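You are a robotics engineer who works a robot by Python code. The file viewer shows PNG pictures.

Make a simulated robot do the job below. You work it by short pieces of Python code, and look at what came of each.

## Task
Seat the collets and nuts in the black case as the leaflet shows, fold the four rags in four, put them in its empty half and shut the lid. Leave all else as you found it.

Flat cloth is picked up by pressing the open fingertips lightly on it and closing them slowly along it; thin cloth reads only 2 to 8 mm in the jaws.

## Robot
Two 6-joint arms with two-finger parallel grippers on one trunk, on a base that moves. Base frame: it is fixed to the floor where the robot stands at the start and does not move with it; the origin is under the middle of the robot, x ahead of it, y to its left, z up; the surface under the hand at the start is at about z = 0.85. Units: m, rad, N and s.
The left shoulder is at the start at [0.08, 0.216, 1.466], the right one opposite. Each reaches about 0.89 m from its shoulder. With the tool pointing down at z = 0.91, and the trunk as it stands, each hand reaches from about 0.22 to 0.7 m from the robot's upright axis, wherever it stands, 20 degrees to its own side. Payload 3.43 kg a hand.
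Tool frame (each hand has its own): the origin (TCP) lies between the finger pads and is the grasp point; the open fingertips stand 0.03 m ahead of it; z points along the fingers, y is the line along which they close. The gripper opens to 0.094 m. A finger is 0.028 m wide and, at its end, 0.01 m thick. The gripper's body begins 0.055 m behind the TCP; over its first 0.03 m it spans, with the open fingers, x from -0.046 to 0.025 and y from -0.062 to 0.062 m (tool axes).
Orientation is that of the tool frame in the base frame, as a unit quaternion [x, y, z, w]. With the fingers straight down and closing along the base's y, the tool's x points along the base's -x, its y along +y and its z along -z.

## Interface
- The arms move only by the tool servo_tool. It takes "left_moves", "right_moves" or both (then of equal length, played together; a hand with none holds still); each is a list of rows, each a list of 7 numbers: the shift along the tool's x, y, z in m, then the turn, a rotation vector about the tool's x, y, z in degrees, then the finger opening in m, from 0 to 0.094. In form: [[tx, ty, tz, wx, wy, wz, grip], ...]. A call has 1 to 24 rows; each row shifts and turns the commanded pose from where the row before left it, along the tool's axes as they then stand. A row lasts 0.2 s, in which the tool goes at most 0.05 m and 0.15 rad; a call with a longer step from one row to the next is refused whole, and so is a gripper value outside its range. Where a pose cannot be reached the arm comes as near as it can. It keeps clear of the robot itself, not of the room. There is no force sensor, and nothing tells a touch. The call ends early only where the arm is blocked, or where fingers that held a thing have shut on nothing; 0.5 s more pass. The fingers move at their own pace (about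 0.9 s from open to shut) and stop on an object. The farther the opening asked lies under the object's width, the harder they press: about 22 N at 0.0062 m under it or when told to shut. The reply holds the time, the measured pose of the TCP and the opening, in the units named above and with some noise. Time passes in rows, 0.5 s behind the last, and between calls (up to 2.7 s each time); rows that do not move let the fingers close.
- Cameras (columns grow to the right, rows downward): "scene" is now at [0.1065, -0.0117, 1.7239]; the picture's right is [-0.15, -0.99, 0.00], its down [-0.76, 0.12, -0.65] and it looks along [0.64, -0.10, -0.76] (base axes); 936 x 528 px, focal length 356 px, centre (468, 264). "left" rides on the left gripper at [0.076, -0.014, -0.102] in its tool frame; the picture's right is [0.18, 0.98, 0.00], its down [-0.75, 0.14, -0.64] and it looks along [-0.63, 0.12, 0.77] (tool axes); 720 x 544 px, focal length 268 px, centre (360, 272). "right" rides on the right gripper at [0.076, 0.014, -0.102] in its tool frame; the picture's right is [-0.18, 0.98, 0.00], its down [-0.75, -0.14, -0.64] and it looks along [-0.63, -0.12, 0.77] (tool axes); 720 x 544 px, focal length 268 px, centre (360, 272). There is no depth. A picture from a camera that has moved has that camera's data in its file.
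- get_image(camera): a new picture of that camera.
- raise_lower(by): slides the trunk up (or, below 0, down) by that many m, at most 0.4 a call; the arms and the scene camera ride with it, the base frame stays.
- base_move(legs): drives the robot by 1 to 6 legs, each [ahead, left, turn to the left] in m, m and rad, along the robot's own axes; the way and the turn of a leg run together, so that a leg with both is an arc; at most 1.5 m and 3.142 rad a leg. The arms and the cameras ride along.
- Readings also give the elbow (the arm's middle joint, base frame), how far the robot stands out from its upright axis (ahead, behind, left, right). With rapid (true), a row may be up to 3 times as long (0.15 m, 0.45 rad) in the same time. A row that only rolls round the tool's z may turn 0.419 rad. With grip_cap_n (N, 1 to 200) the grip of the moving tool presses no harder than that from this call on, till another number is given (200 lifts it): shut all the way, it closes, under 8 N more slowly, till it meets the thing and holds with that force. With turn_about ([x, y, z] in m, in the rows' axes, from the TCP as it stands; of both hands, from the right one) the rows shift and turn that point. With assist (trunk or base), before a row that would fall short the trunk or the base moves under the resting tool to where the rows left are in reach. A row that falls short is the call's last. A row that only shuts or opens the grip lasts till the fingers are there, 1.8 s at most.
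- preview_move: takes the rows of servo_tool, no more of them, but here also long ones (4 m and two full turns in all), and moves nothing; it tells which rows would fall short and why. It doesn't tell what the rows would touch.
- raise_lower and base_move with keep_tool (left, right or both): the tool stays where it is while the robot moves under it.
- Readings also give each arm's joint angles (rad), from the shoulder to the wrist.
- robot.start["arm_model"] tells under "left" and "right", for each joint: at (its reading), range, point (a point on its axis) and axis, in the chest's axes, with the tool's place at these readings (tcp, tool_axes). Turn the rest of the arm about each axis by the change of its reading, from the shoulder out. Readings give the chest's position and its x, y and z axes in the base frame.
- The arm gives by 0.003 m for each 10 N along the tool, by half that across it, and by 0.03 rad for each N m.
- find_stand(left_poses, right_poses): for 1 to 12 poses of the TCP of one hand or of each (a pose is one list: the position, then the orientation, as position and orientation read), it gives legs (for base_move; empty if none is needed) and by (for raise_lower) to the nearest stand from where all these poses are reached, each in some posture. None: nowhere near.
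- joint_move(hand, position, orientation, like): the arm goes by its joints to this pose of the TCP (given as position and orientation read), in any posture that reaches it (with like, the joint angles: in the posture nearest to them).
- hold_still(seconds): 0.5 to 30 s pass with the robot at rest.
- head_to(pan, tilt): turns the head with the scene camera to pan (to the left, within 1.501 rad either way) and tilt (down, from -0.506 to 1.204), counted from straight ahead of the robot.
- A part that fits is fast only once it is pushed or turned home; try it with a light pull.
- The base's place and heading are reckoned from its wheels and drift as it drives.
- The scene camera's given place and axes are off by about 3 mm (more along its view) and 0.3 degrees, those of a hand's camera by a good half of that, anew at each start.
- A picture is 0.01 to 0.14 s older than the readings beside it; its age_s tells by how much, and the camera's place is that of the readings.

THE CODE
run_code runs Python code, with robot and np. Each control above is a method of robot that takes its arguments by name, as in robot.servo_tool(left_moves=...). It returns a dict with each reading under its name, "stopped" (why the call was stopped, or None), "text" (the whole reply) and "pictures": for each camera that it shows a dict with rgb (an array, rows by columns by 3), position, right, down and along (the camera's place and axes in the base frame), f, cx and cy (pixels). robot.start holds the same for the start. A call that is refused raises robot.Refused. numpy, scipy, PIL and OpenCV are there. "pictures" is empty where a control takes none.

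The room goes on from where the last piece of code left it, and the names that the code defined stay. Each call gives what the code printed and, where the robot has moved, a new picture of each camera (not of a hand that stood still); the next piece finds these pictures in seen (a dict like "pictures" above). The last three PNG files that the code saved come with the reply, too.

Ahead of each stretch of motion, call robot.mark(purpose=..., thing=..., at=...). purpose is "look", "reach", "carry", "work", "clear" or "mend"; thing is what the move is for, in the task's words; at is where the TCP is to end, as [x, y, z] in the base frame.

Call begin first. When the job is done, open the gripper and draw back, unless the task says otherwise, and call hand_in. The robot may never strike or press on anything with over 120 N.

Request:
begin()

```text
The code runs in /workdir/runs/start0.
time: 0.0
left_position: [0.4711, 0.1533, 0.9998]
left_orientation: [0.0, 1.0, 0.0, 0.0]
left_gripper_width: 0.094
left_joint angles: [-0.159, 0.147, 0.0, 1.833, 0.0, -1.981, 0.157]
left_elbow: [0.169, 0.202, 1.113]
right_position: [0.393, -0.2412, 0.999]
right_orientation: [0.0, 1.0, 0.0, 0.002]
right_gripper_width: 0.094
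right_joint angles: [0.082, -0.073, 0.0, 2.087, 0.0, -2.011, -0.082]
right_elbow: [0.09, -0.216, 1.101]
trunk travel left (down, up): [-0.797, 0.043]
robot x, y, heading: [-0.0002, 0.0003, -0.002]
stands out: [0.52, 0.33, 0.3, 0.3]
chest position: [0.0003, 0.0, 1.4654]
chest axes: [[1.0, 0.0, -0.0002], [0.0, 1.0, 0.0], [0.0002, 0.0, 1.0]]
head pan, tilt: [-0.152, 0.869]
at 0 s; pictures: scene, right, left
```

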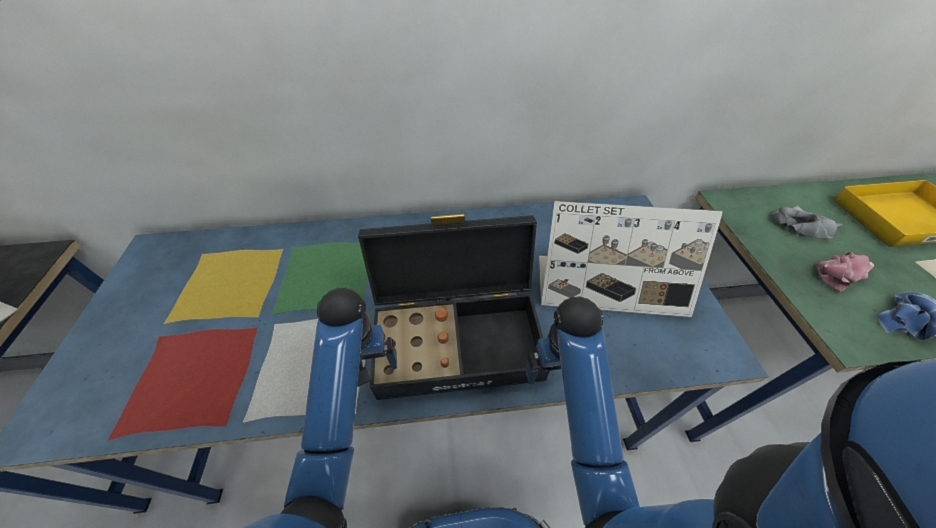

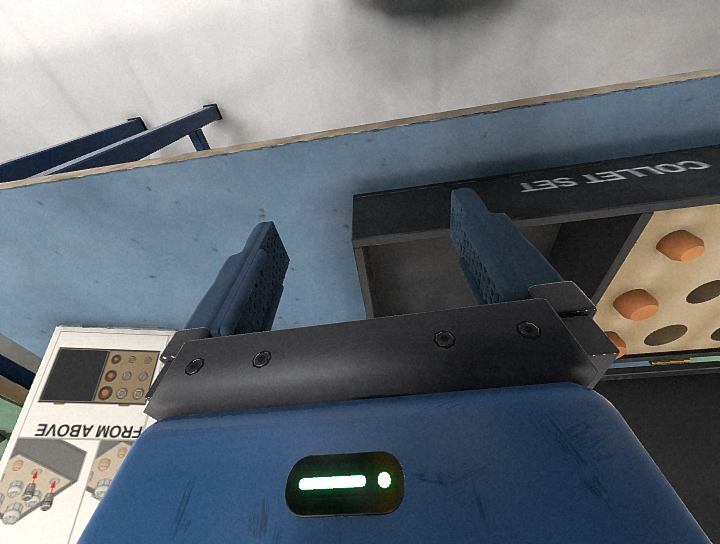

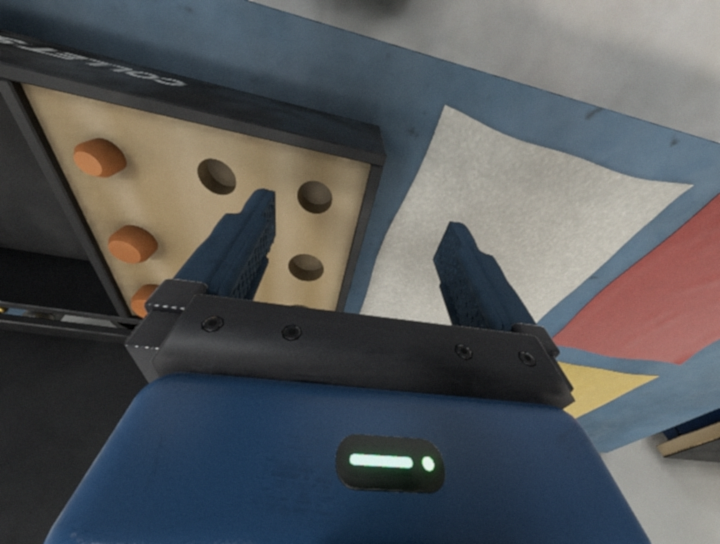

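```python
from PIL import Image
import cv2, json
print(robot.start.keys())
print(robot.start['arm_model'])
p=robot.start['pictures']
for k in p: print(k,{a:b for a,b in p[k].items() if a!='rgb'})
def crop(pic,box,s,name):
    a=pic['rgb'] if isinstance(pic,dict) else pic
    im=Image.fromarray(np.asarray(a).astype(np.uint8)).crop(box); im=im.resize((int(im.width*s),int(im.height*s)),Image.LANCZOS); im.save(name)
crop(p['scene'],(530,190,740,330),6,'a.png')
crop(p['scene'],(340,200,570,410),5,'b.png')
```

```text
dict_keys(['stopped', 'text', 'time', 'left_position', 'left_orientation', 'left_gripper_width', 'left_joint angles', 'left_elbow', 'right_position', 'right_orientation', 'right_gripper_width', 'right_joint angles', 'right_elbow', 'trunk travel left (down, up)', 'robot x, y, heading', 'stands out', 'chest position', 'chest axes', 'head pan, tilt', 'pictures', 'arm_model'])
{'left': {'at': [-0.15795, 0.14731, 0.0, 1.83294, 0.00017, -1.98025, 0.15795], 'range': [[-1.8675, 1.8675], [-1.15192, 2.16421], [0.0, 0.0], [0.03491, 2.56563], [-2.86234, 2.86234], [-2.00713, 2.00713], [-3.00197, 3.00197]], 'point': [[0.0797, 0.2157, 0.1021], [0.0797, 0.2157, 0.0002], [0.0955, 0.2131, -0.1073], [0.1685, 0.2015, -0.3528], [0.2751, 0.1845, -0.3463], [0.4707, 0.1534, -0.2603], [0.4707, 0.1534, -0.3303]], 'axis': [[-0.0002, 0.0, 1.0], [-0.1573, -0.9875, 0.0], [0.0, 0.0, 0.0], [-0.1573, -0.9875, 0.0], [-0.9058, 0.1443, -0.3983], [-0.1574, -0.9875, 0.0001], [-0.0003, 0.0001, 1.0]], 'slides': [False, False, False, False, False, False, False], 'tcp': [0.4708, 0.1534, -0.4653], 'tool_axes': [[-1.0, 0.0001, -0.0003], [0.0001, 1.0, -0.0001], [0.0003, -0.0001, -1.0]]}, 'right': {'at': [0.08133, -0.07348, 0.0, 2.08776, -0.00017, -2.0101, -0.08168], 'range': [[-1.8675, 1.8675], [-1.15192,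 2.16421], [0.0, 0.0], [0.03491, 2.56563], [-2.86234, 2.86234], [-2.00713, 2.00713], [-3.00197, 3.00197]], 'point': [[0.0797, -0.2156, 0.1021], [0.0797, -0.2156, 0.0002], [0.0718, -0.215, -0.1082], [0.0901, -0.2164, -0.364], [0.1974, -0.2252, -0.3537], [0.3918, -0.241, -0.261], [0.3921, -0.2411, -0.331]], 'axis': [[0.0002, 0.0, -1.0], [-0.0812, -0.9967, 0.0], [0.0, 0.0, 0.0], [-0.0812, -0.9967, 0.0], [0.9002, -0.0733, 0.4293], [-0.0813, -0.9967, 0.0002], [0.0045, -0.0006, -1.0]], 'slides': [False, False, False, False, False, False, False], 'tcp': [0.3927, -0.2411, -0.466], 'tool_axes': [[-1.0, -0.0002, -0.0045], [-0.0002, 1.0, -0.0006], [0.0045, -0.0006, -1.0]]}}
scene {'position': array([ 0.1065, -0.0117,  1.7239]), 'right': array([-0.1507, -0.9886,  0.    ]), 'down': array([-0.7553,  0.1151, -0.6452]), 'along': array([ 0.6379, -0.0973, -0.764 ]), 'f': 355.8, 'cx': 468.0, 'cy': 264.0, 'age_s': 0.075}
right {'position': array([ 0.3166, -0.2266,  1.101 ]), 'right': array([1.837e-01, 9.829e-01, 6.000e-04]), 'down': array([ 0.751 , -0.1407,  0.6451]), 'along': array([ 0.6342, -0.118 , -0.7641]), 'f': 267.9, 'cx': 360.0, 'cy': 272.0, 'age_s': 0.091}
left {'position': array([0.3951, 0.1399, 1.1023]), 'right': array([-1.841e-01,  9.829e-01,  4.000e-04]), 'down': array([0.7536, 0.1409, 0.642 ]), 'along': array([ 0.631 ,  0.1186, -0.7666]), 'f': 267.9, 'cx': 360.0, 'cy': 272.0, 'age_s': 0.084}
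at 0 s; pictures: a.png, b.png
```

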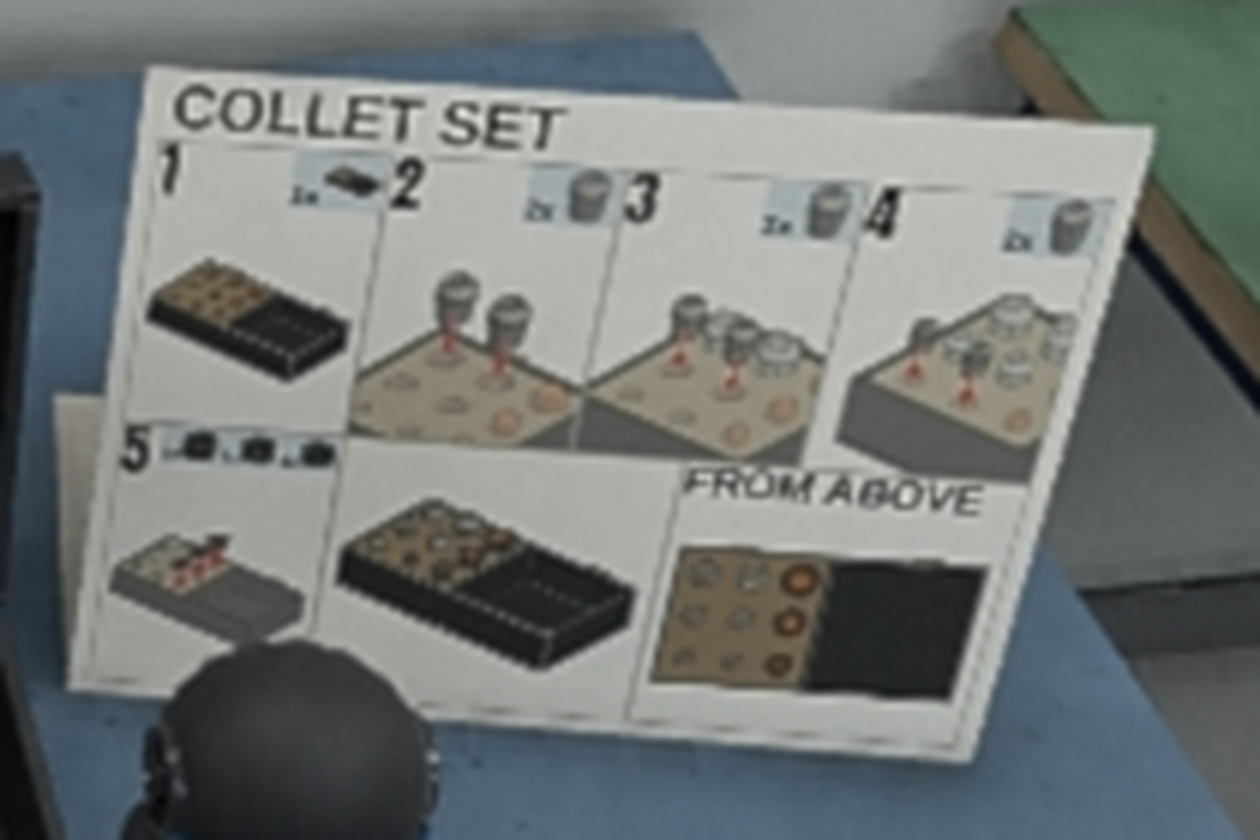

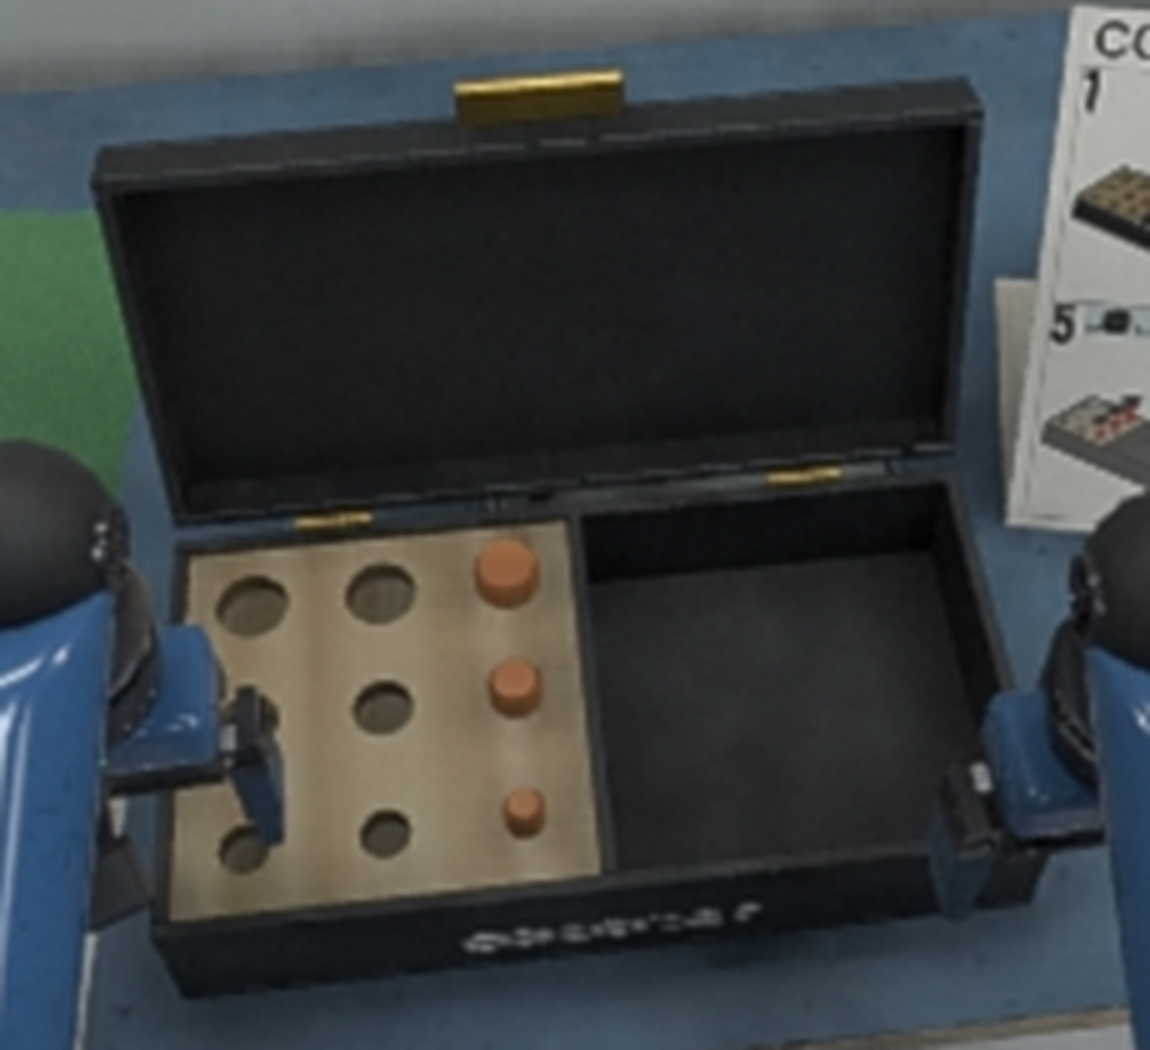

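```python
robot.mark(purpose="look",thing="collets and nuts",at=[0.4711,0.1533,0.9998])
r=robot.head_to(pan=-1.0,tilt=0.7)
print(r['text'])
R1=robot.get_image(camera='scene')['pictures']['scene']
Image.fromarray(R1['rgb']).save('r1.png')
r=robot.head_to(pan=1.0,tilt=0.7)
L1=robot.get_image(camera='scene')['pictures']['scene']
```

```text
time: 1.6
left_position: [0.4711, 0.1533, 0.9998]
left_orientation: [0.0, 1.0, 0.0, 0.0]
left_gripper_width: 0.094
left_joint angles: [-0.159, 0.147, 0.0, 1.833, 0.0, -1.981, 0.157]
left_elbow: [0.169, 0.202, 1.113]
right_position: [0.393, -0.2412, 0.999]
right_orientation: [0.0, 1.0, 0.0, 0.002]
right_gripper_width: 0.094
right_joint angles: [0.082, -0.073, 0.0, 2.087, 0.0, -2.011, -0.082]
right_elbow: [0.09, -0.216, 1.101]
trunk travel left (down, up): [-0.797, 0.043]
robot x, y, heading: [-0.0002, 0.0003, -0.002]
stands out: [0.52, 0.33, 0.3, 0.3]
chest position: [0.0002, 0.0, 1.4654]
chest axes: [[1.0, 0.0, -0.0001], [0.0, 1.0, 0.0], [0.0001, 0.0, 1.0]]
head pan, tilt: [-0.998, 0.698]
at 4 s; pictures: scene, r1.png
```

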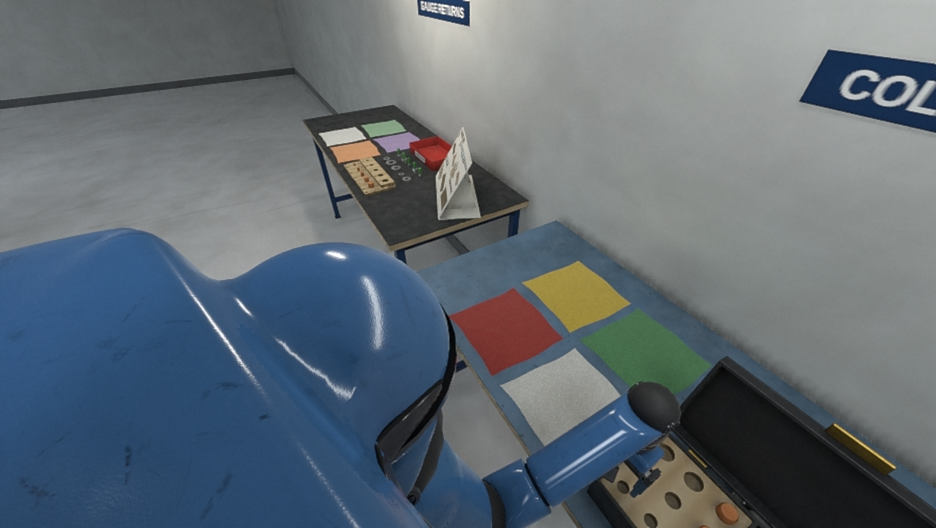

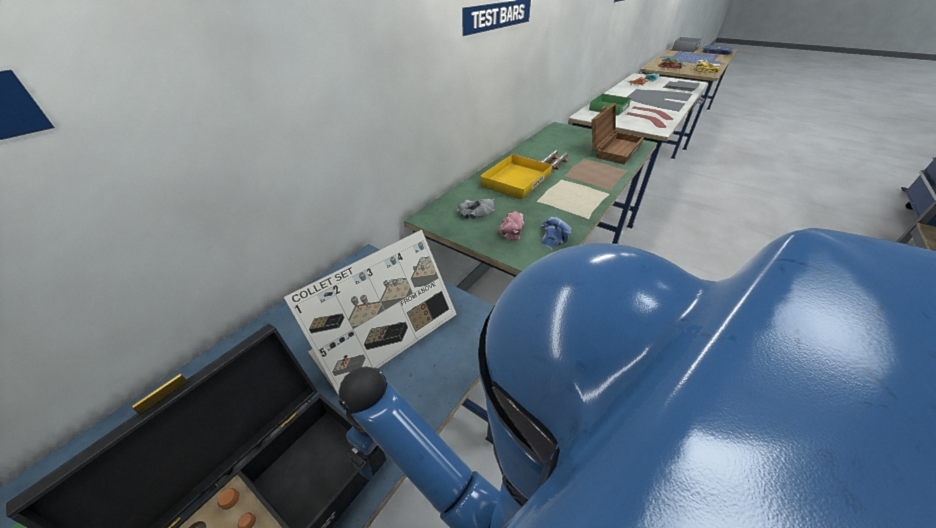

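```python
def ray(pic,u,v):
    d=pic['along']+pic['right']*(u-pic['cx'])/pic['f']+pic['down']*(v-pic['cy'])/pic['f']
    return np.array(pic['position']),d/np.linalg.norm(d)
def hit(pic,u,v,z):
    o,d=ray(pic,u,v); return o+d*(z-o[2])/d[2]
def proj(pic,P):
    q=np.asarray(P)-pic['position']; z=q@pic['along']
    return np.stack([pic['cx']+pic['f']*(q@pic['right'])/z, pic['cy']+pic['f']*(q@pic['down'])/z],-1)
S0=robot.start['pictures']['scene']
np.set_printoptions(precision=4,suppress=True,linewidth=160)
for n,uv in dict(tFL=(135,236),tFR=(646,196),tNR=(767,377),tNL=(0,468),caseNL=(377,399),caseNR=(547,381),leafL=(542,305),leafR=(692,317),
  y1=(202,253),y2=(283,249),y3=(257,317),y4=(164,323),r1=(159,336),r2=(257,328),r3=(226,425),r4=(109,439),w1=(274,323),w4=(243,421),g1=(291,247),g4=(272,313)).items():
    print(n,hit(S0,*uv,0.85))
crop(L1,(290,90,540,260),5,'a.png')
crop(R1,(380,20,780,290),3,'b.png')
crop(R1,(836,130,936,260),6,'c.png')
```

```text
tFL [1.1338 0.9917 0.85  ]
tFR [ 1.0707 -0.849   0.85  ]
tNR [ 0.3513 -0.8158  0.85  ]
tNL [0.4171 0.9663 0.85  ]
caseNL [0.4442 0.1609 0.85  ]
caseNR [ 0.4253 -0.2614  0.85  ]
leafL [ 0.6481 -0.3136  0.85  ]
leafR [ 0.5439 -0.7255  0.85  ]
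y1 [1.0155 0.7379 0.85  ]
y2 [0.9938 0.4768 0.85  ]
y3 [0.7311 0.5025 0.85  ]
y4 [0.7501 0.7573 0.85  ]
r1 [0.7082 0.7547 0.85  ]
r2 [0.6938 0.4944 0.85  ]
r3 [0.4364 0.5074 0.85  ]
r4 [0.4447 0.7616 0.85  ]
w1 [0.7033 0.4507 0.85  ]
w4 [0.4398 0.4705 0.85  ]
g1 [0.9992 0.452  0.85  ]
g4 [0.7386 0.4629 0.85  ]
at 4 s; pictures: a.png, b.png, c.png
```

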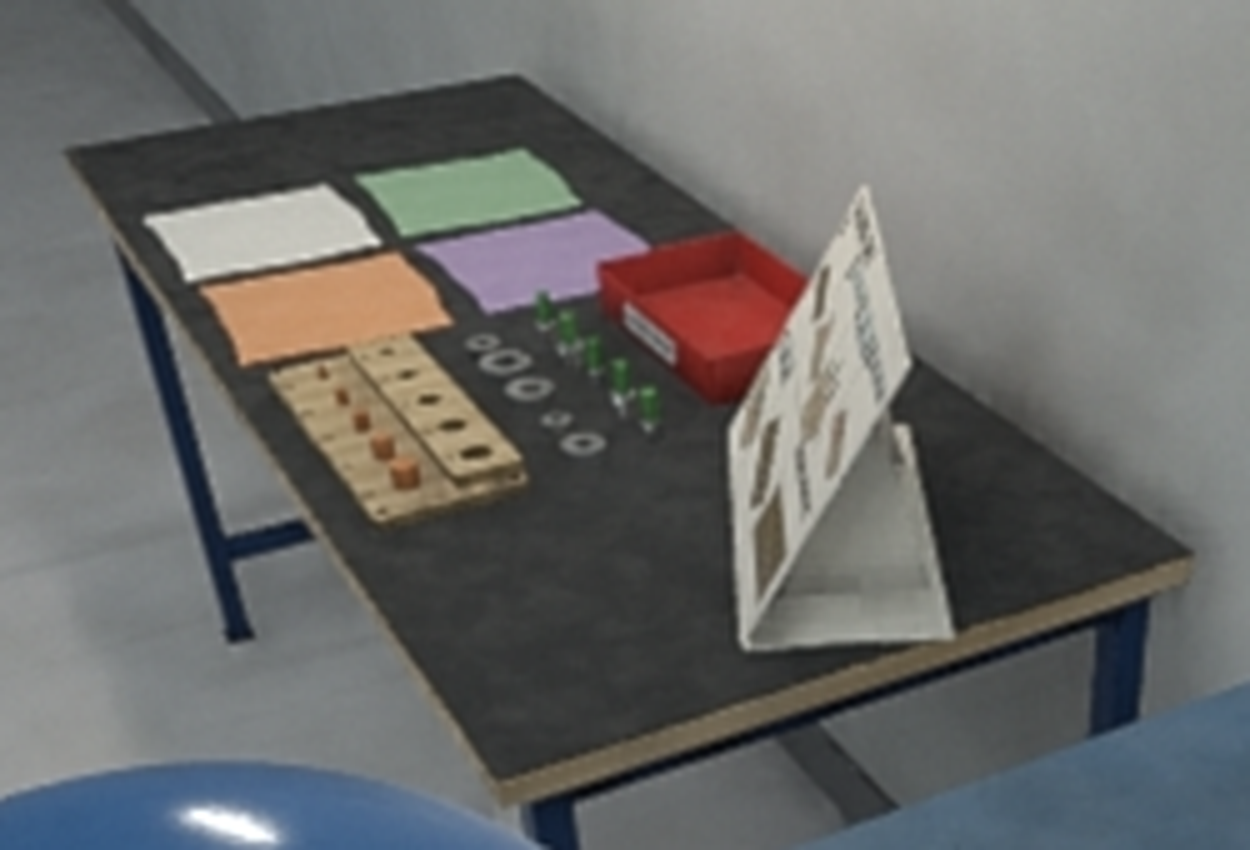

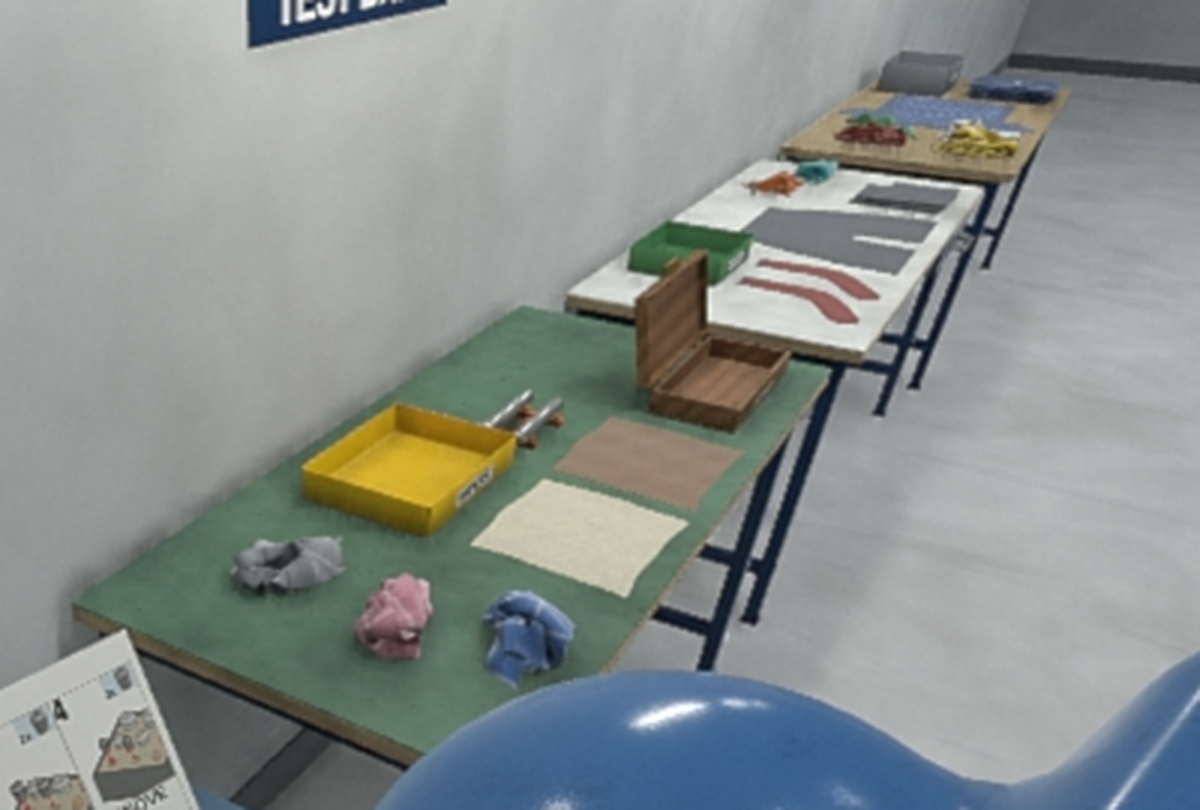

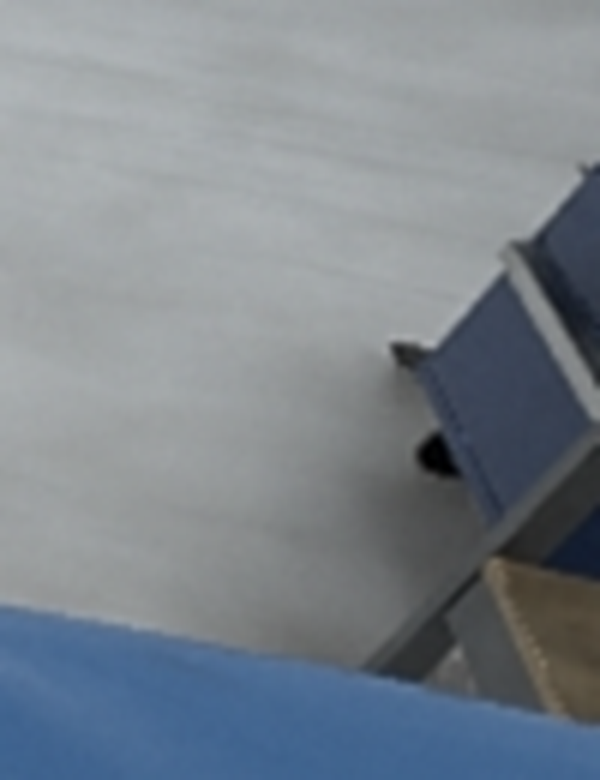

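```python
r=robot.head_to(pan=1.5,tilt=0.35)
L2=robot.get_image(camera='scene')['pictures']['scene']
Image.fromarray(L2['rgb']).save('l2.png')
r=robot.head_to(pan=-1.5,tilt=0.35)
R2=robot.get_image(camera='scene')['pictures']['scene']
```

```text
at 8 s; pictures: scene, l2.png
```

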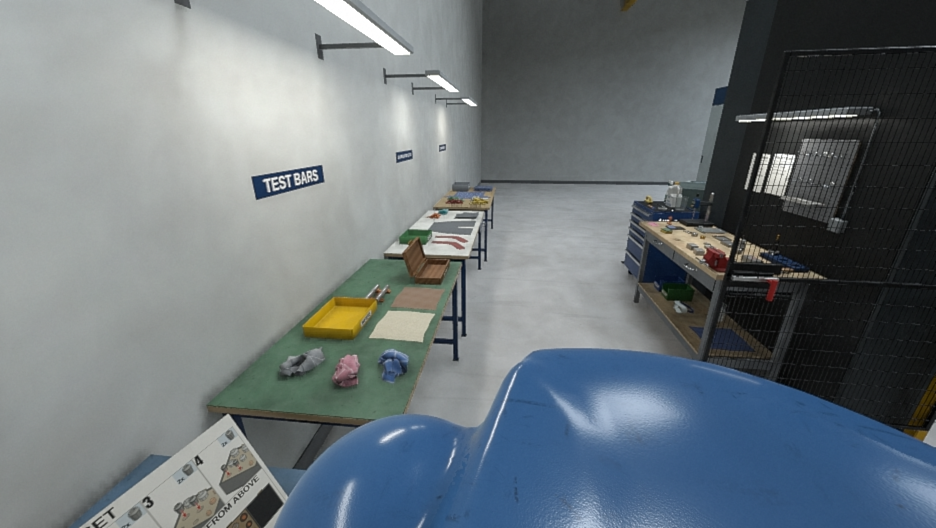

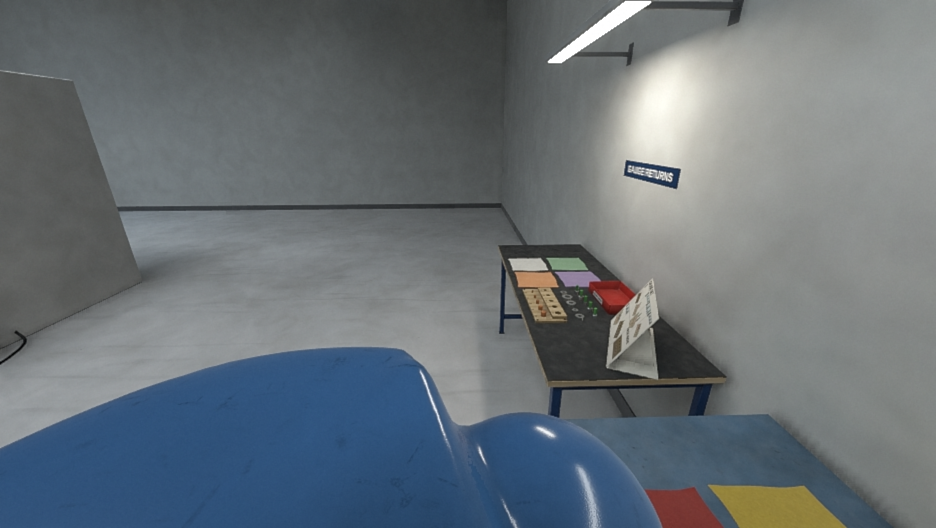

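```python
r=robot.head_to(pan=0.0,tilt=0.85)
S1=robot.get_image(camera='scene')['pictures']['scene']
def tri(obs):
    A=np.zeros((3,3));b=np.zeros(3)
    for pic,uv in obs:
        o,d=ray(pic,*uv);M=np.eye(3)-np.outer(d,d);A+=M;b+=M@o
    P=np.linalg.solve(A,b)
    return P,[np.round(proj(pic,P)-uv,1) for pic,uv in obs]
HL0=p['left'];HR0=p['right']
print(tri([(S0,(370.4,387)),(HL0,(384,162))]))
print(tri([(S0,(377,399.4)),(HL0,(381,126))]))
print(tri([(S0,(546,381)),(HR0,(353,195))]))
print(hit(HL0,381,126,.85),hit(HR0,353,195,.85))
print('peg',tri([(S0,(444.6,361)),(HL0,(88,164))]),tri([(S0,(443,336)),(HL0,(123,250))]))
print('hole',tri([(S0,(417,366.6)),(HL0,(216.5,176))]))
print('base',hit(S0,470,508,0.3),hit(S0,470,508,0.4))
def avg(cam,n=6):
    ps=[robot.get_image(camera=cam)['pictures'][cam] for i in range(n)]
    q=dict(ps[-1]); q['rgb']=np.mean([x['rgb'].astype(float) for x in ps],0).round().astype(np.uint8); return q
S1=avg('scene',8)
def gam(pic,g=0.6):
    return (255*(pic['rgb']/255.)**g).astype(np.uint8)
crop(gam(S1),(400,200,620,410),6,'a.png')
```

```text
(array([0.4572, 0.1689, 0.8946]), [array([-0.4,  0.3]), array([-1.5,  0.6])])
(array([0.4436, 0.1644, 0.8459]), [array([-1.1,  0.6]), array([-3.4,  0.9])])
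(array([ 0.4156, -0.2514,  0.8754]), [array([-0. ,  0.3]), array([-0.1,  0.9])])
[0.4416 0.1668 0.85  ] [ 0.4259 -0.2539  0.85  ]
peg (array([ 0.4781, -0.0124,  0.9351]), [array([-0. , -0.3]), array([-0.2, -1.2])]) (array([ 0.544 , -0.0156,  0.9351]), [array([-0. , -0.2]), array([-0.2, -0.5])])
hole (array([0.4814, 0.0543, 0.9163]), [array([0. , 0.2]), array([-0. ,  0.8])])
base [ 0.247  -0.0399  0.3   ] [ 0.2372 -0.038   0.4   ]
at 10 s; pictures: scene, a.png
```

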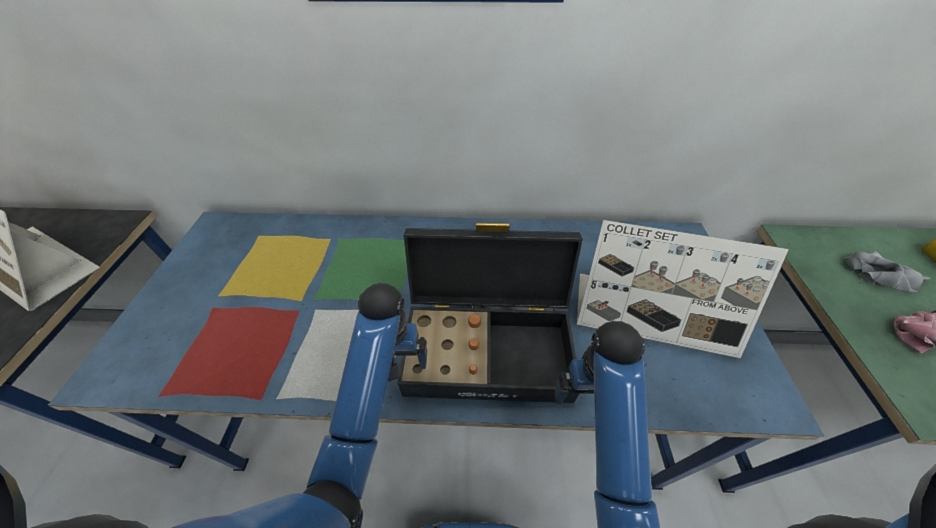

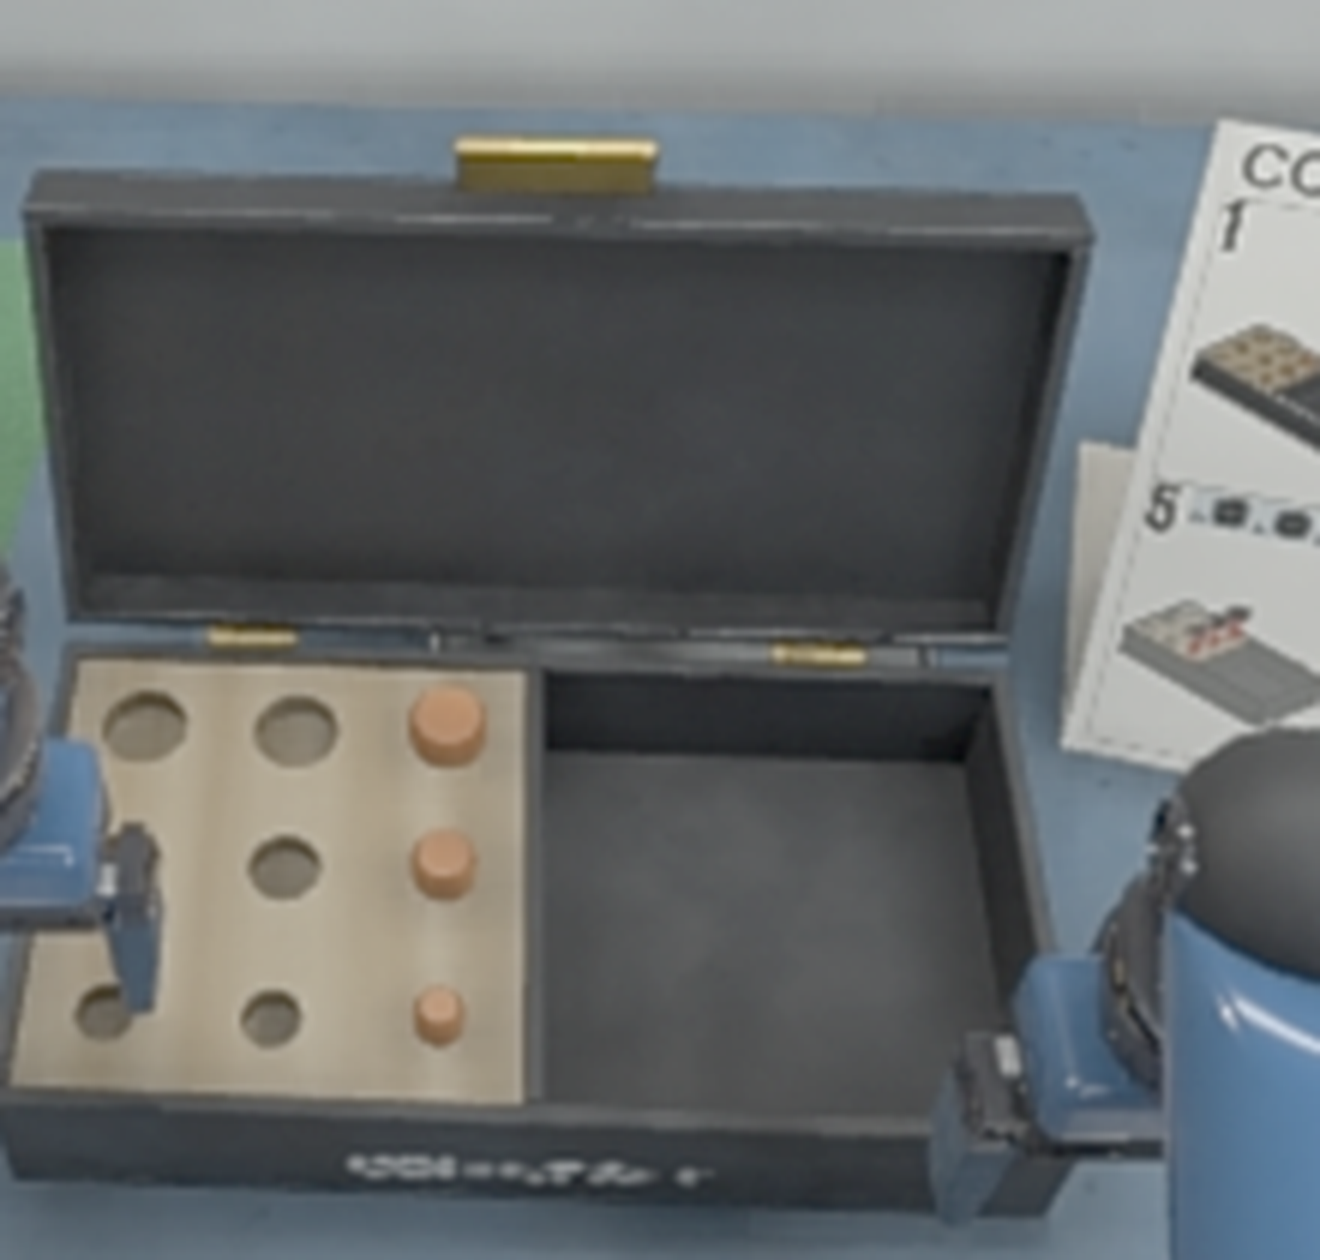

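```python
def c2(x,y,box=(400,200),s=6): return (box[0]+x/s,box[1]+y/s)
print(S1['position'])
for n,uv in dict(FL=c2(65,648),FR=c2(1007,675),NL=c2(-5,1103),ND=c2(533,1122),FD=c2(535,660),inFR=c2(995,684)).items(): print(n,hit(S1,*uv,0.92))
for n,uv in dict(bNL=c2(12,1175),bNR=c2(1045,1215),inbFR=c2(965,763),inbFL=c2(547,752)).items(): print(n,hit(S1,*uv,0.85),hit(S1,*uv,0.856))
for z in (1.08,1.1,1.12,1.13,1.14,1.16):
    a=hit(S1,*c2(24,212),z);b=hit(S1,*c2(1094,240),z);print(z,a,b,np.linalg.norm(a-b), hit(S1,*c2(36,172),z-0.01),hit(S1,*c2(556,140),z+0.02))
print('tray?',hit(S1,*c2(436,642),0.87),hit(S1,*c2(928,657),0.87))
print(robot.find_stand(left_poses=[[0.85,-0.05,0.88,0,1,0,0]]))
print(robot.find_stand(right_poses=[[0.85,-0.05,0.88,0,1,0,0],[0.48,0.1,0.94,0,1,0,0],[0.85,-0.05,1.2,0,1,0,0]]))
```

```text
[ 0.1085 -0.0001  1.7255]
FL [0.6576 0.1548 0.92  ]
FR [ 0.6426 -0.2693  0.92  ]
NL [0.4457 0.1597 0.92  ]
ND [ 0.438  -0.0486  0.92  ]
FD [ 0.6509 -0.0579  0.92  ]
inFR [ 0.6379 -0.2631  0.92  ]
bNL [0.4446 0.1627 0.85  ] [0.4423 0.1616 0.856 ]
bNR [ 0.4279 -0.2595  0.85  ] [ 0.4257 -0.2578  0.856 ]
inbFR [ 0.6397 -0.2637  0.85  ] [ 0.636  -0.2619  0.856 ]
inbFL [ 0.6458 -0.0665  0.85  ] [ 0.6422 -0.066   0.856 ]
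1.08 [0.7754 0.1657 1.08  ] [ 0.7578 -0.2943  1.08  ] 0.4603280107578462 [0.8114 0.1659 1.07  ] [ 0.7993 -0.0649  1.1   ]
1.1 [0.7548 0.1606 1.1   ] [ 0.7377 -0.2852  1.1   ] 0.44606533033157675 [0.79   0.1608 1.09  ] [ 0.7772 -0.0628  1.12  ]
1.12 [0.7341 0.1554 1.12  ] [ 0.7176 -0.2761  1.12  ] 0.43180264990530726 [0.7685 0.1558 1.11  ] [ 0.7551 -0.0608  1.14  ]
1.13 [0.7238 0.1528 1.13  ] [ 0.7075 -0.2715  1.13  ] 0.42467130969217265 [0.7578 0.1532 1.12  ] [ 0.7441 -0.0597  1.15  ]
1.14 [0.7134 0.1503 1.14  ] [ 0.6975 -0.267   1.14  ] 0.417539969479038 [0.7471 0.1507 1.13  ] [ 0.7331 -0.0587  1.16  ]
1.16 [0.6928 0.1451 1.16  ] [ 0.6774 -0.2578  1.16  ] 0.40327728905276855 [0.7257 0.1456 1.15  ] [ 0.711  -0.0566  1.18  ]
tray? [ 0.695  -0.0141  0.87  ] [ 0.6861 -0.2501  0.87  ]
{'stopped': None, 'text': 'legs: [[0.225, -0.075, 0.0], [0.0, 0.0, -0.524]]\nby: -0.1', 'legs': [[0.225, -0.075, 0.0], [0.0, 0.0, -0.524]], 'by': -0.1, 'pictures': {}}
{'stopped': None, 'text': 'legs: None\nby: None', 'legs': None, 'by': None, 'pictures': {}}
at 10 s; pictures: scene
```

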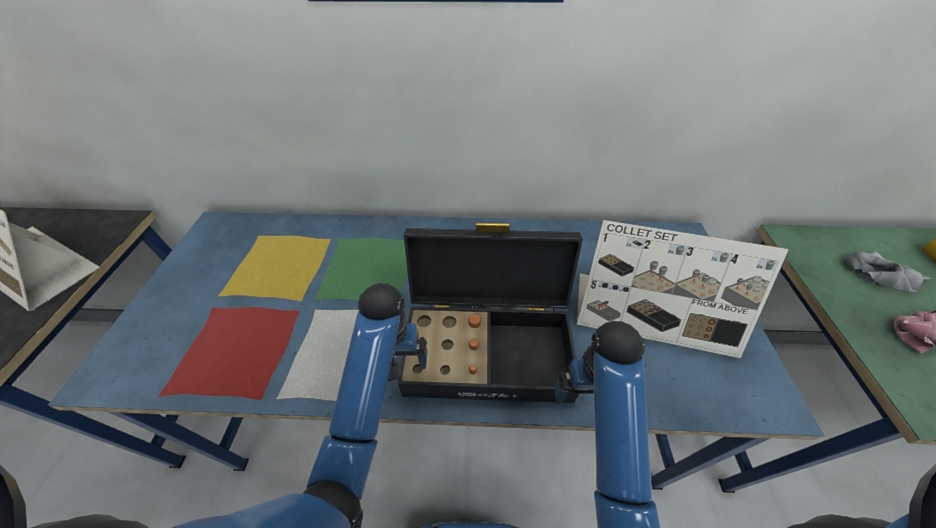

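```python
from scipy.spatial.transform import Rotation as Rot, Slerp
from scipy.optimize import least_squares
ST={}
def upd(r):
    for k,v in r.items():
        if k not in('pictures','text','arm_model'): ST[k]=v
    return r
upd(robot.get_image(camera='scene'))
def pose(h): return np.array(ST[h+'_position'],float),Rot.from_quat(ST[h+'_orientation'])
DOWN=Rot.from_quat([0,1,0,0])
def ori(yaw=0,tilt=0,tdir=0):
    # tool down, turned by yaw about base z; then fingers leaned by tilt toward the horizontal direction tdir (deg)
    a=np.radians(tdir); ax=np.array([np.sin(a),-np.cos(a),0])
    return Rot.from_rotvec(ax*np.radians(tilt))*Rot.from_euler('z',yaw,degrees=True)*DOWN
def dense(p0,R0,g0,wps,rnd=0.03):
    # wps: list of (pos,Rot|None,grip|None); rounded polyline
    P=[np.array(p0,float)];Rs=[R0];G=[g0]
    for w in wps:
        P.append(np.array(w[0],float));Rs.append(w[1] if len(w)>1 and w[1] is not None else Rs[-1]);G.append(w[2] if len(w)>2 and w[2] is not None else G[-1])
    P=np.array(P);n=len(P)-1;K=60
    u=np.linspace(0,n,n*K+1)
    X=np.stack([np.interp(u,np.arange(n+1),P[:,i]) for i in range(3)],1)
    for i in range(1,n):
        la=np.linalg.norm(P[i]-P[i-1]);lb=np.linalg.norm(P[i+1]-P[i])
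        if min(la,lb)<1e-4 or rnd<=0: continue
        r=min(rnd,la*0.5,lb*0.5);ua=i-r/la;ub=i+r/lb
        A=P[i]+(P[i-1]-P[i])*r/la;B=P[i]+(P[i+1]-P[i])*r/lb
        m=(u>ua)&(u<ub);t=np.where(u[m]<i,0.5*(u[m]-ua)/(i-ua),0.5+0.5*(u[m]-i)/(ub-i))[:,None]
        X[m]=(1-t)**2*A+2*t*(1-t)*P[i]+t**2*B
    RR=Slerp(np.arange(n+1),Rot.concatenate(Rs))(u)
    return X,RR,np.interp(u,np.arange(n+1),G)
def cost(X,RR,v,w):
    ds=np.linalg.norm(np.diff(X,axis=0),axis=1)/v
    da=(RR[:-1].inv()*RR[1:]).magnitude()/w
    return np.concatenate([[0],np.cumsum(np.maximum(np.maximum(ds,da),1e-6))])
def sample(X,RR,G,c,N):
    s=np.linspace(0,c[-1],N+1)[1:]
    Xs=np.stack([np.interp(s,c,X[:,i]) for i in range(3)],1)
    return Xs,Slerp(c,RR)(np.minimum(s,c[-1])),np.interp(s,c,G)
def torows(p,R,Xs,Rs,Gs):
    rows=[]
    for i in range(len(Xs)):
        rows.append([*map(float,R.inv().apply(Xs[i]-p)),*map(float,np.degrees((R.inv()*Rs[i]).as_rotvec())),float(np.clip(Gs[i],0,0.094))]);p,R=Xs[i],Rs[i]
    return rows
GR={'left':0.094,'right':0.094}
def plan(v=0.045,w=0.14,rnd=0.03,nmin=1,**H):
    D={};N=nmin
    for h,wps in H.items():
        p,R=pose(h);X,RR,G=dense(p,R,GR[h],wps,rnd);c=cost(X,RR,v,w);D[h]=(p,R,X,RR,G,c);N=max(N,int(np.ceil(c[-1])))
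    return {h:(d[0],d[1],*sample(*d[2:],N)) for h,d in D.items()}
def show(r=None):
    for h in('left','right'):
        p,R=pose(h);print(h,p,'z',R.as_matrix()[:,2].round(3),'y',R.as_matrix()[:,1].round(3),'w',ST[h+'_gripper_width'],'q',ST[h+'_joint angles'])
    print('t',ST['time'],'base',ST['robot x, y, heading'],'chest',ST['chest position'],'stopped',ST.get('stopped'))
def run(PL,**kw):
    rows={h:torows(*d) for h,d in PL.items()};N=len(next(iter(rows.values())))
    nc=int(np.ceil(N/24));per=int(np.ceil(N/nc))
    for i in range(0,N,per):
        r=upd(robot.servo_tool(**{h+'_moves':x[i:i+per] for h,x in rows.items()},**kw))
        for h,x in rows.items(): GR[h]=x[i:i+per][-1][6]
        if r['stopped']: print('STOPPED',r['stopped']);break
    return r
def go(v=0.045,w=0.14,rnd=0.03,nmin=1,kw={},**H): return run(plan(v,w,rnd,nmin,**H),**kw)
def prev(v=0.045,w=0.14,rnd=0.03,**H):
    PL=plan(v,w,rnd,**H);N=len(next(iter(PL.values()))[2])
    if N>24: PL=plan(v*N/23,w*N/23,rnd,**H)
    r=robot.preview_move(**{h+'_moves':torows(*d) for h,d in PL.items()});print(N,r['text']);return r
AM=robot.start['arm_model']
def fk(h,q):
    m=AM[h];R=np.eye(3);t=np.zeros(3);pts=[]
    for i in range(7):
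        pt=np.array(m['point'][i]);pts.append(R@pt+t);ax=np.array(m['axis'][i])
        if np.linalg.norm(ax)>0:
            Ri=Rot.from_rotvec(ax/np.linalg.norm(ax)*(q[i]-m['at'][i])).as_matrix()
            t=R@(pt-Ri@pt)+t;R=R@Ri
    return R@np.array(m['tcp'])+t,R@np.array(m['tool_axes']).T,np.array(pts)
def ik(h,p,R,base=None,cz=None,q0=None):
    b=ST['robot x, y, heading'] if base is None else base; cz=ST['chest position'][2] if cz is None else cz
    Rb=Rot.from_euler('z',b[2]);o=np.array([b[0],b[1],cz])
    pl=Rb.inv().apply(np.array(p)-o);Rl=(Rb.inv()*R)
    idx=[0,1,3,4,5,6];rg=np.array(AM[h]['range'])[idx]
    q0=np.array(ST[h+'_joint angles'] if q0 is None else q0)
    def full(x): q=np.zeros(7);q[idx]=x;return q
    def f(x):
        a,B,_=fk(h,full(x));return np.concatenate([a-pl,0.2*(Rl.inv()*Rot.from_matrix(B)).as_rotvec()])
    s=least_squares(f,np.clip(q0[idx],rg[:,0]+1e-3,rg[:,1]-1e-3),bounds=(rg[:,0],rg[:,1]))
    q=full(s.x);return q,np.linalg.norm(s.fun),Rb.apply(fk(h,q)[2])+o
W=[([0.50,-0.23,1.15],ori(25,30,0)),([0.66,-0.21,1.27],ori(60,40,0)),([0.82,-0.20,1.26],ori(90,35,0))]
for w_ in W: print(ik('right',*w_)[:2])
prev(right=W,rnd=0.08)
```

```text
Traceback (most recent call last):
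  File "code7", line 90, in <module>
    for w_ in W: print(ik('right',*w_)[:2])
                       ~~^^^^^^^^^^^^^
  File "code7", line 79, in ik
    b=ST['robot x, y, heading'] if base is None else base; cz=ST['chest position'][2] if cz is None else cz
      ~~^^^^^^^^^^^^^^^^^^^^^^^
KeyError: 'robot x, y, heading'
at 10 s; pictures: none, as the robot has not moved
```

```python
print(ST.keys()); upd(r); print(ST.keys())
for w_ in W: print(ik('right',*w_)[:2])
prev(right=W,rnd=0.08)
```

```text
dict_keys(['stopped', 'taken'])
dict_keys(['stopped', 'taken', 'time', 'left_position', 'left_orientation', 'left_gripper_width', 'left_joint angles', 'left_elbow', 'right_position', 'right_orientation', 'right_gripper_width', 'right_joint angles', 'right_elbow', 'trunk travel left (down, up)', 'robot x, y, heading', 'stands out', 'chest position', 'chest axes', 'head pan, tilt'])
(array([ 0.0438,  0.1294,  0.    ,  2.3011,  0.0243, -1.9076, -0.468 ]), np.float64(2.6683704055403764e-09))
(array([-0.0141,  0.6042,  0.    ,  1.9248, -0.008 , -1.8312, -1.04  ]), np.float64(3.663635050506892e-15))
(array([-0.0268,  1.017 ,  0.    ,  1.0587, -0.0142, -1.4654, -1.549 ]), np.float64(5.342255438721926e-12))
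14 every row is in reach
at 10 s; pictures: scene
```

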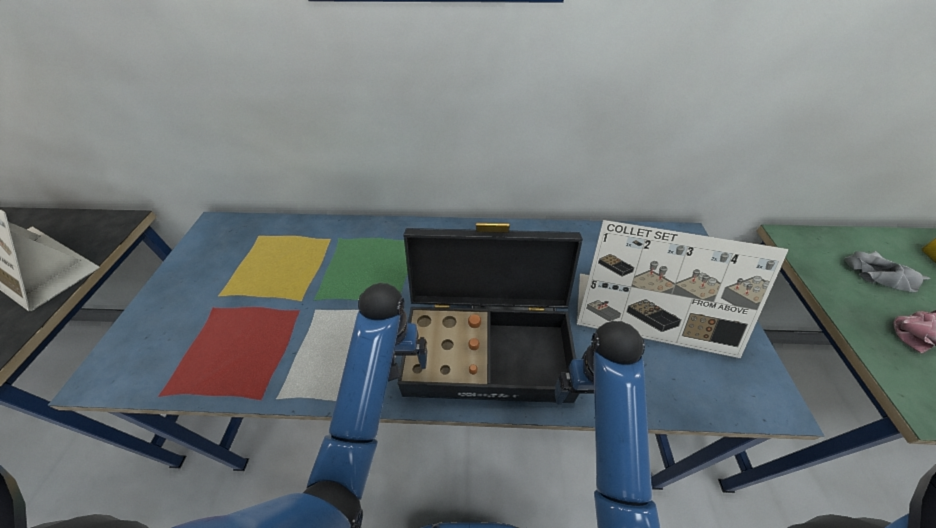

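```python
robot.mark(purpose="look",thing="collets and nuts behind the lid",at=[0.82,-0.20,1.26])
go(right=W,rnd=0.08);show()
HR1=avg('right',4)
crop(gam(HR1,0.8),(0,0,720,400),2,'a.png')
```

```text
left [0.471  0.1534 0.9998] z [ 0.  0. -1.] y [0. 1. 0.] w 0.094 q [-0.157, 0.148, 0.0, 1.833, 0.0, -1.981, 0.157]
right [ 0.8195 -0.1997  1.2605] z [ 0.573 -0.004 -0.819] y [-0.819 -0.003 -0.573] w 0.094 q [-0.026, 1.014, 0.0, 1.068, -0.017, -1.473, -1.548]
t 13.6 base [-0.0002, 0.0003, -0.002] chest [0.0, 0.0, 1.4654] stopped None
at 14 s; pictures: scene, right, a.png
```

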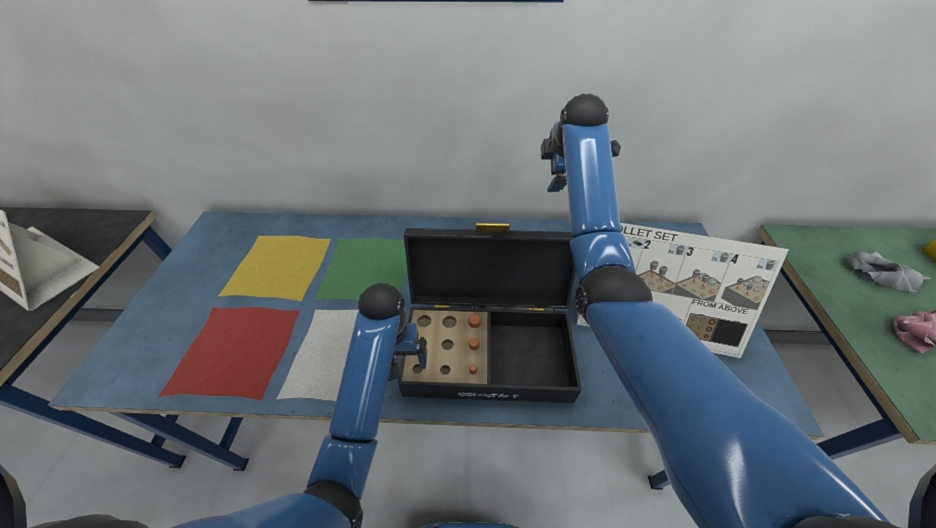

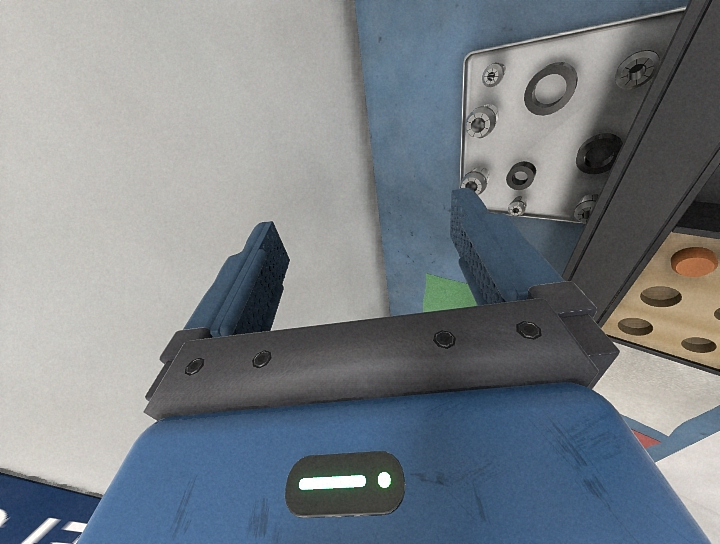

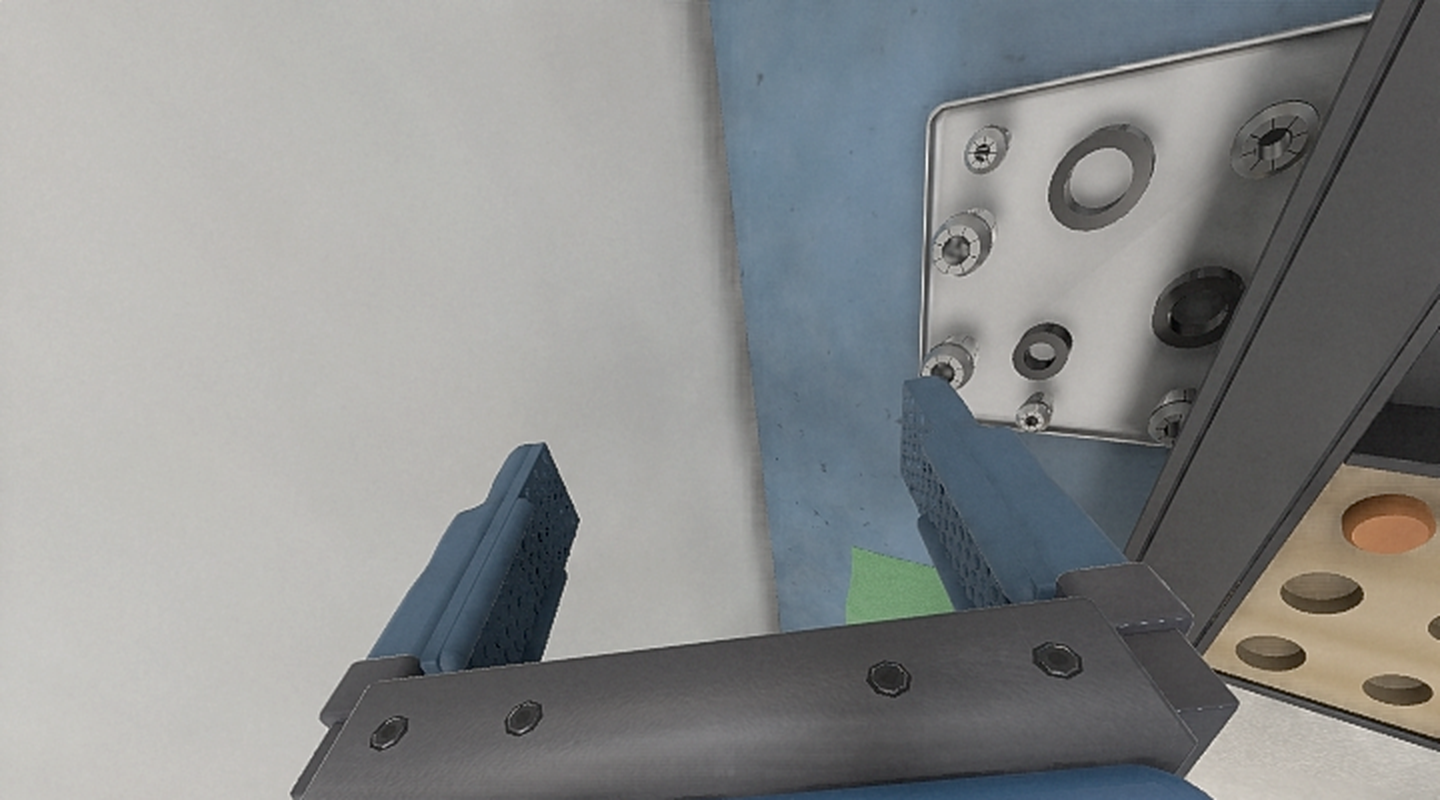

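```python
print(HR1['position'])
crop(gam(HR1,0.7),(450,0,720,240),5,'a.png')
for n,(u,v,z) in dict(trayFR=(463,52,.86),trayR=(685,8,.86),trayL=(580,222,.86),trayL2=(490,212,.86),trayF=(460,185,.86),s1=(491,75,.88),m1=(478,125,.885),m2=(472,186,.885),s2=(516,210,.88),L1=(637,70,.89),L2=(585,213,.89),nL=(550,89,.865),nS=(521,176,.865),nM=(599,154,.865),wall=(370,150,.85)).items(): print(n,hit(HR1,u,v,z))
S2=avg('scene',6)
```

```text
[ 0.7493 -0.2754  1.3363]
trayFR [ 0.9112 -0.2456  0.86  ]
trayR [ 0.6996 -0.2476  0.86  ]
trayL [ 0.7167 -0.008   0.86  ]
trayL2 [ 0.8484 -0.0061  0.86  ]
trayF [ 0.9054 -0.053   0.86  ]
s1 [ 0.8659 -0.2172  0.88  ]
m1 [ 0.8757 -0.1586  0.885 ]
m2 [ 0.877  -0.0645  0.885 ]
s2 [ 0.805  -0.0268  0.88  ]
L1 [ 0.7197 -0.2059  0.89  ]
L2 [ 0.7171 -0.0398  0.89  ]
nL [ 0.7964 -0.1919  0.865 ]
nS [ 0.8095 -0.0777  0.865 ]
nM [ 0.7242 -0.1125  0.865 ]
wall [ 1.101  -0.1099  0.85  ]
at 14 s; pictures: a.png
```

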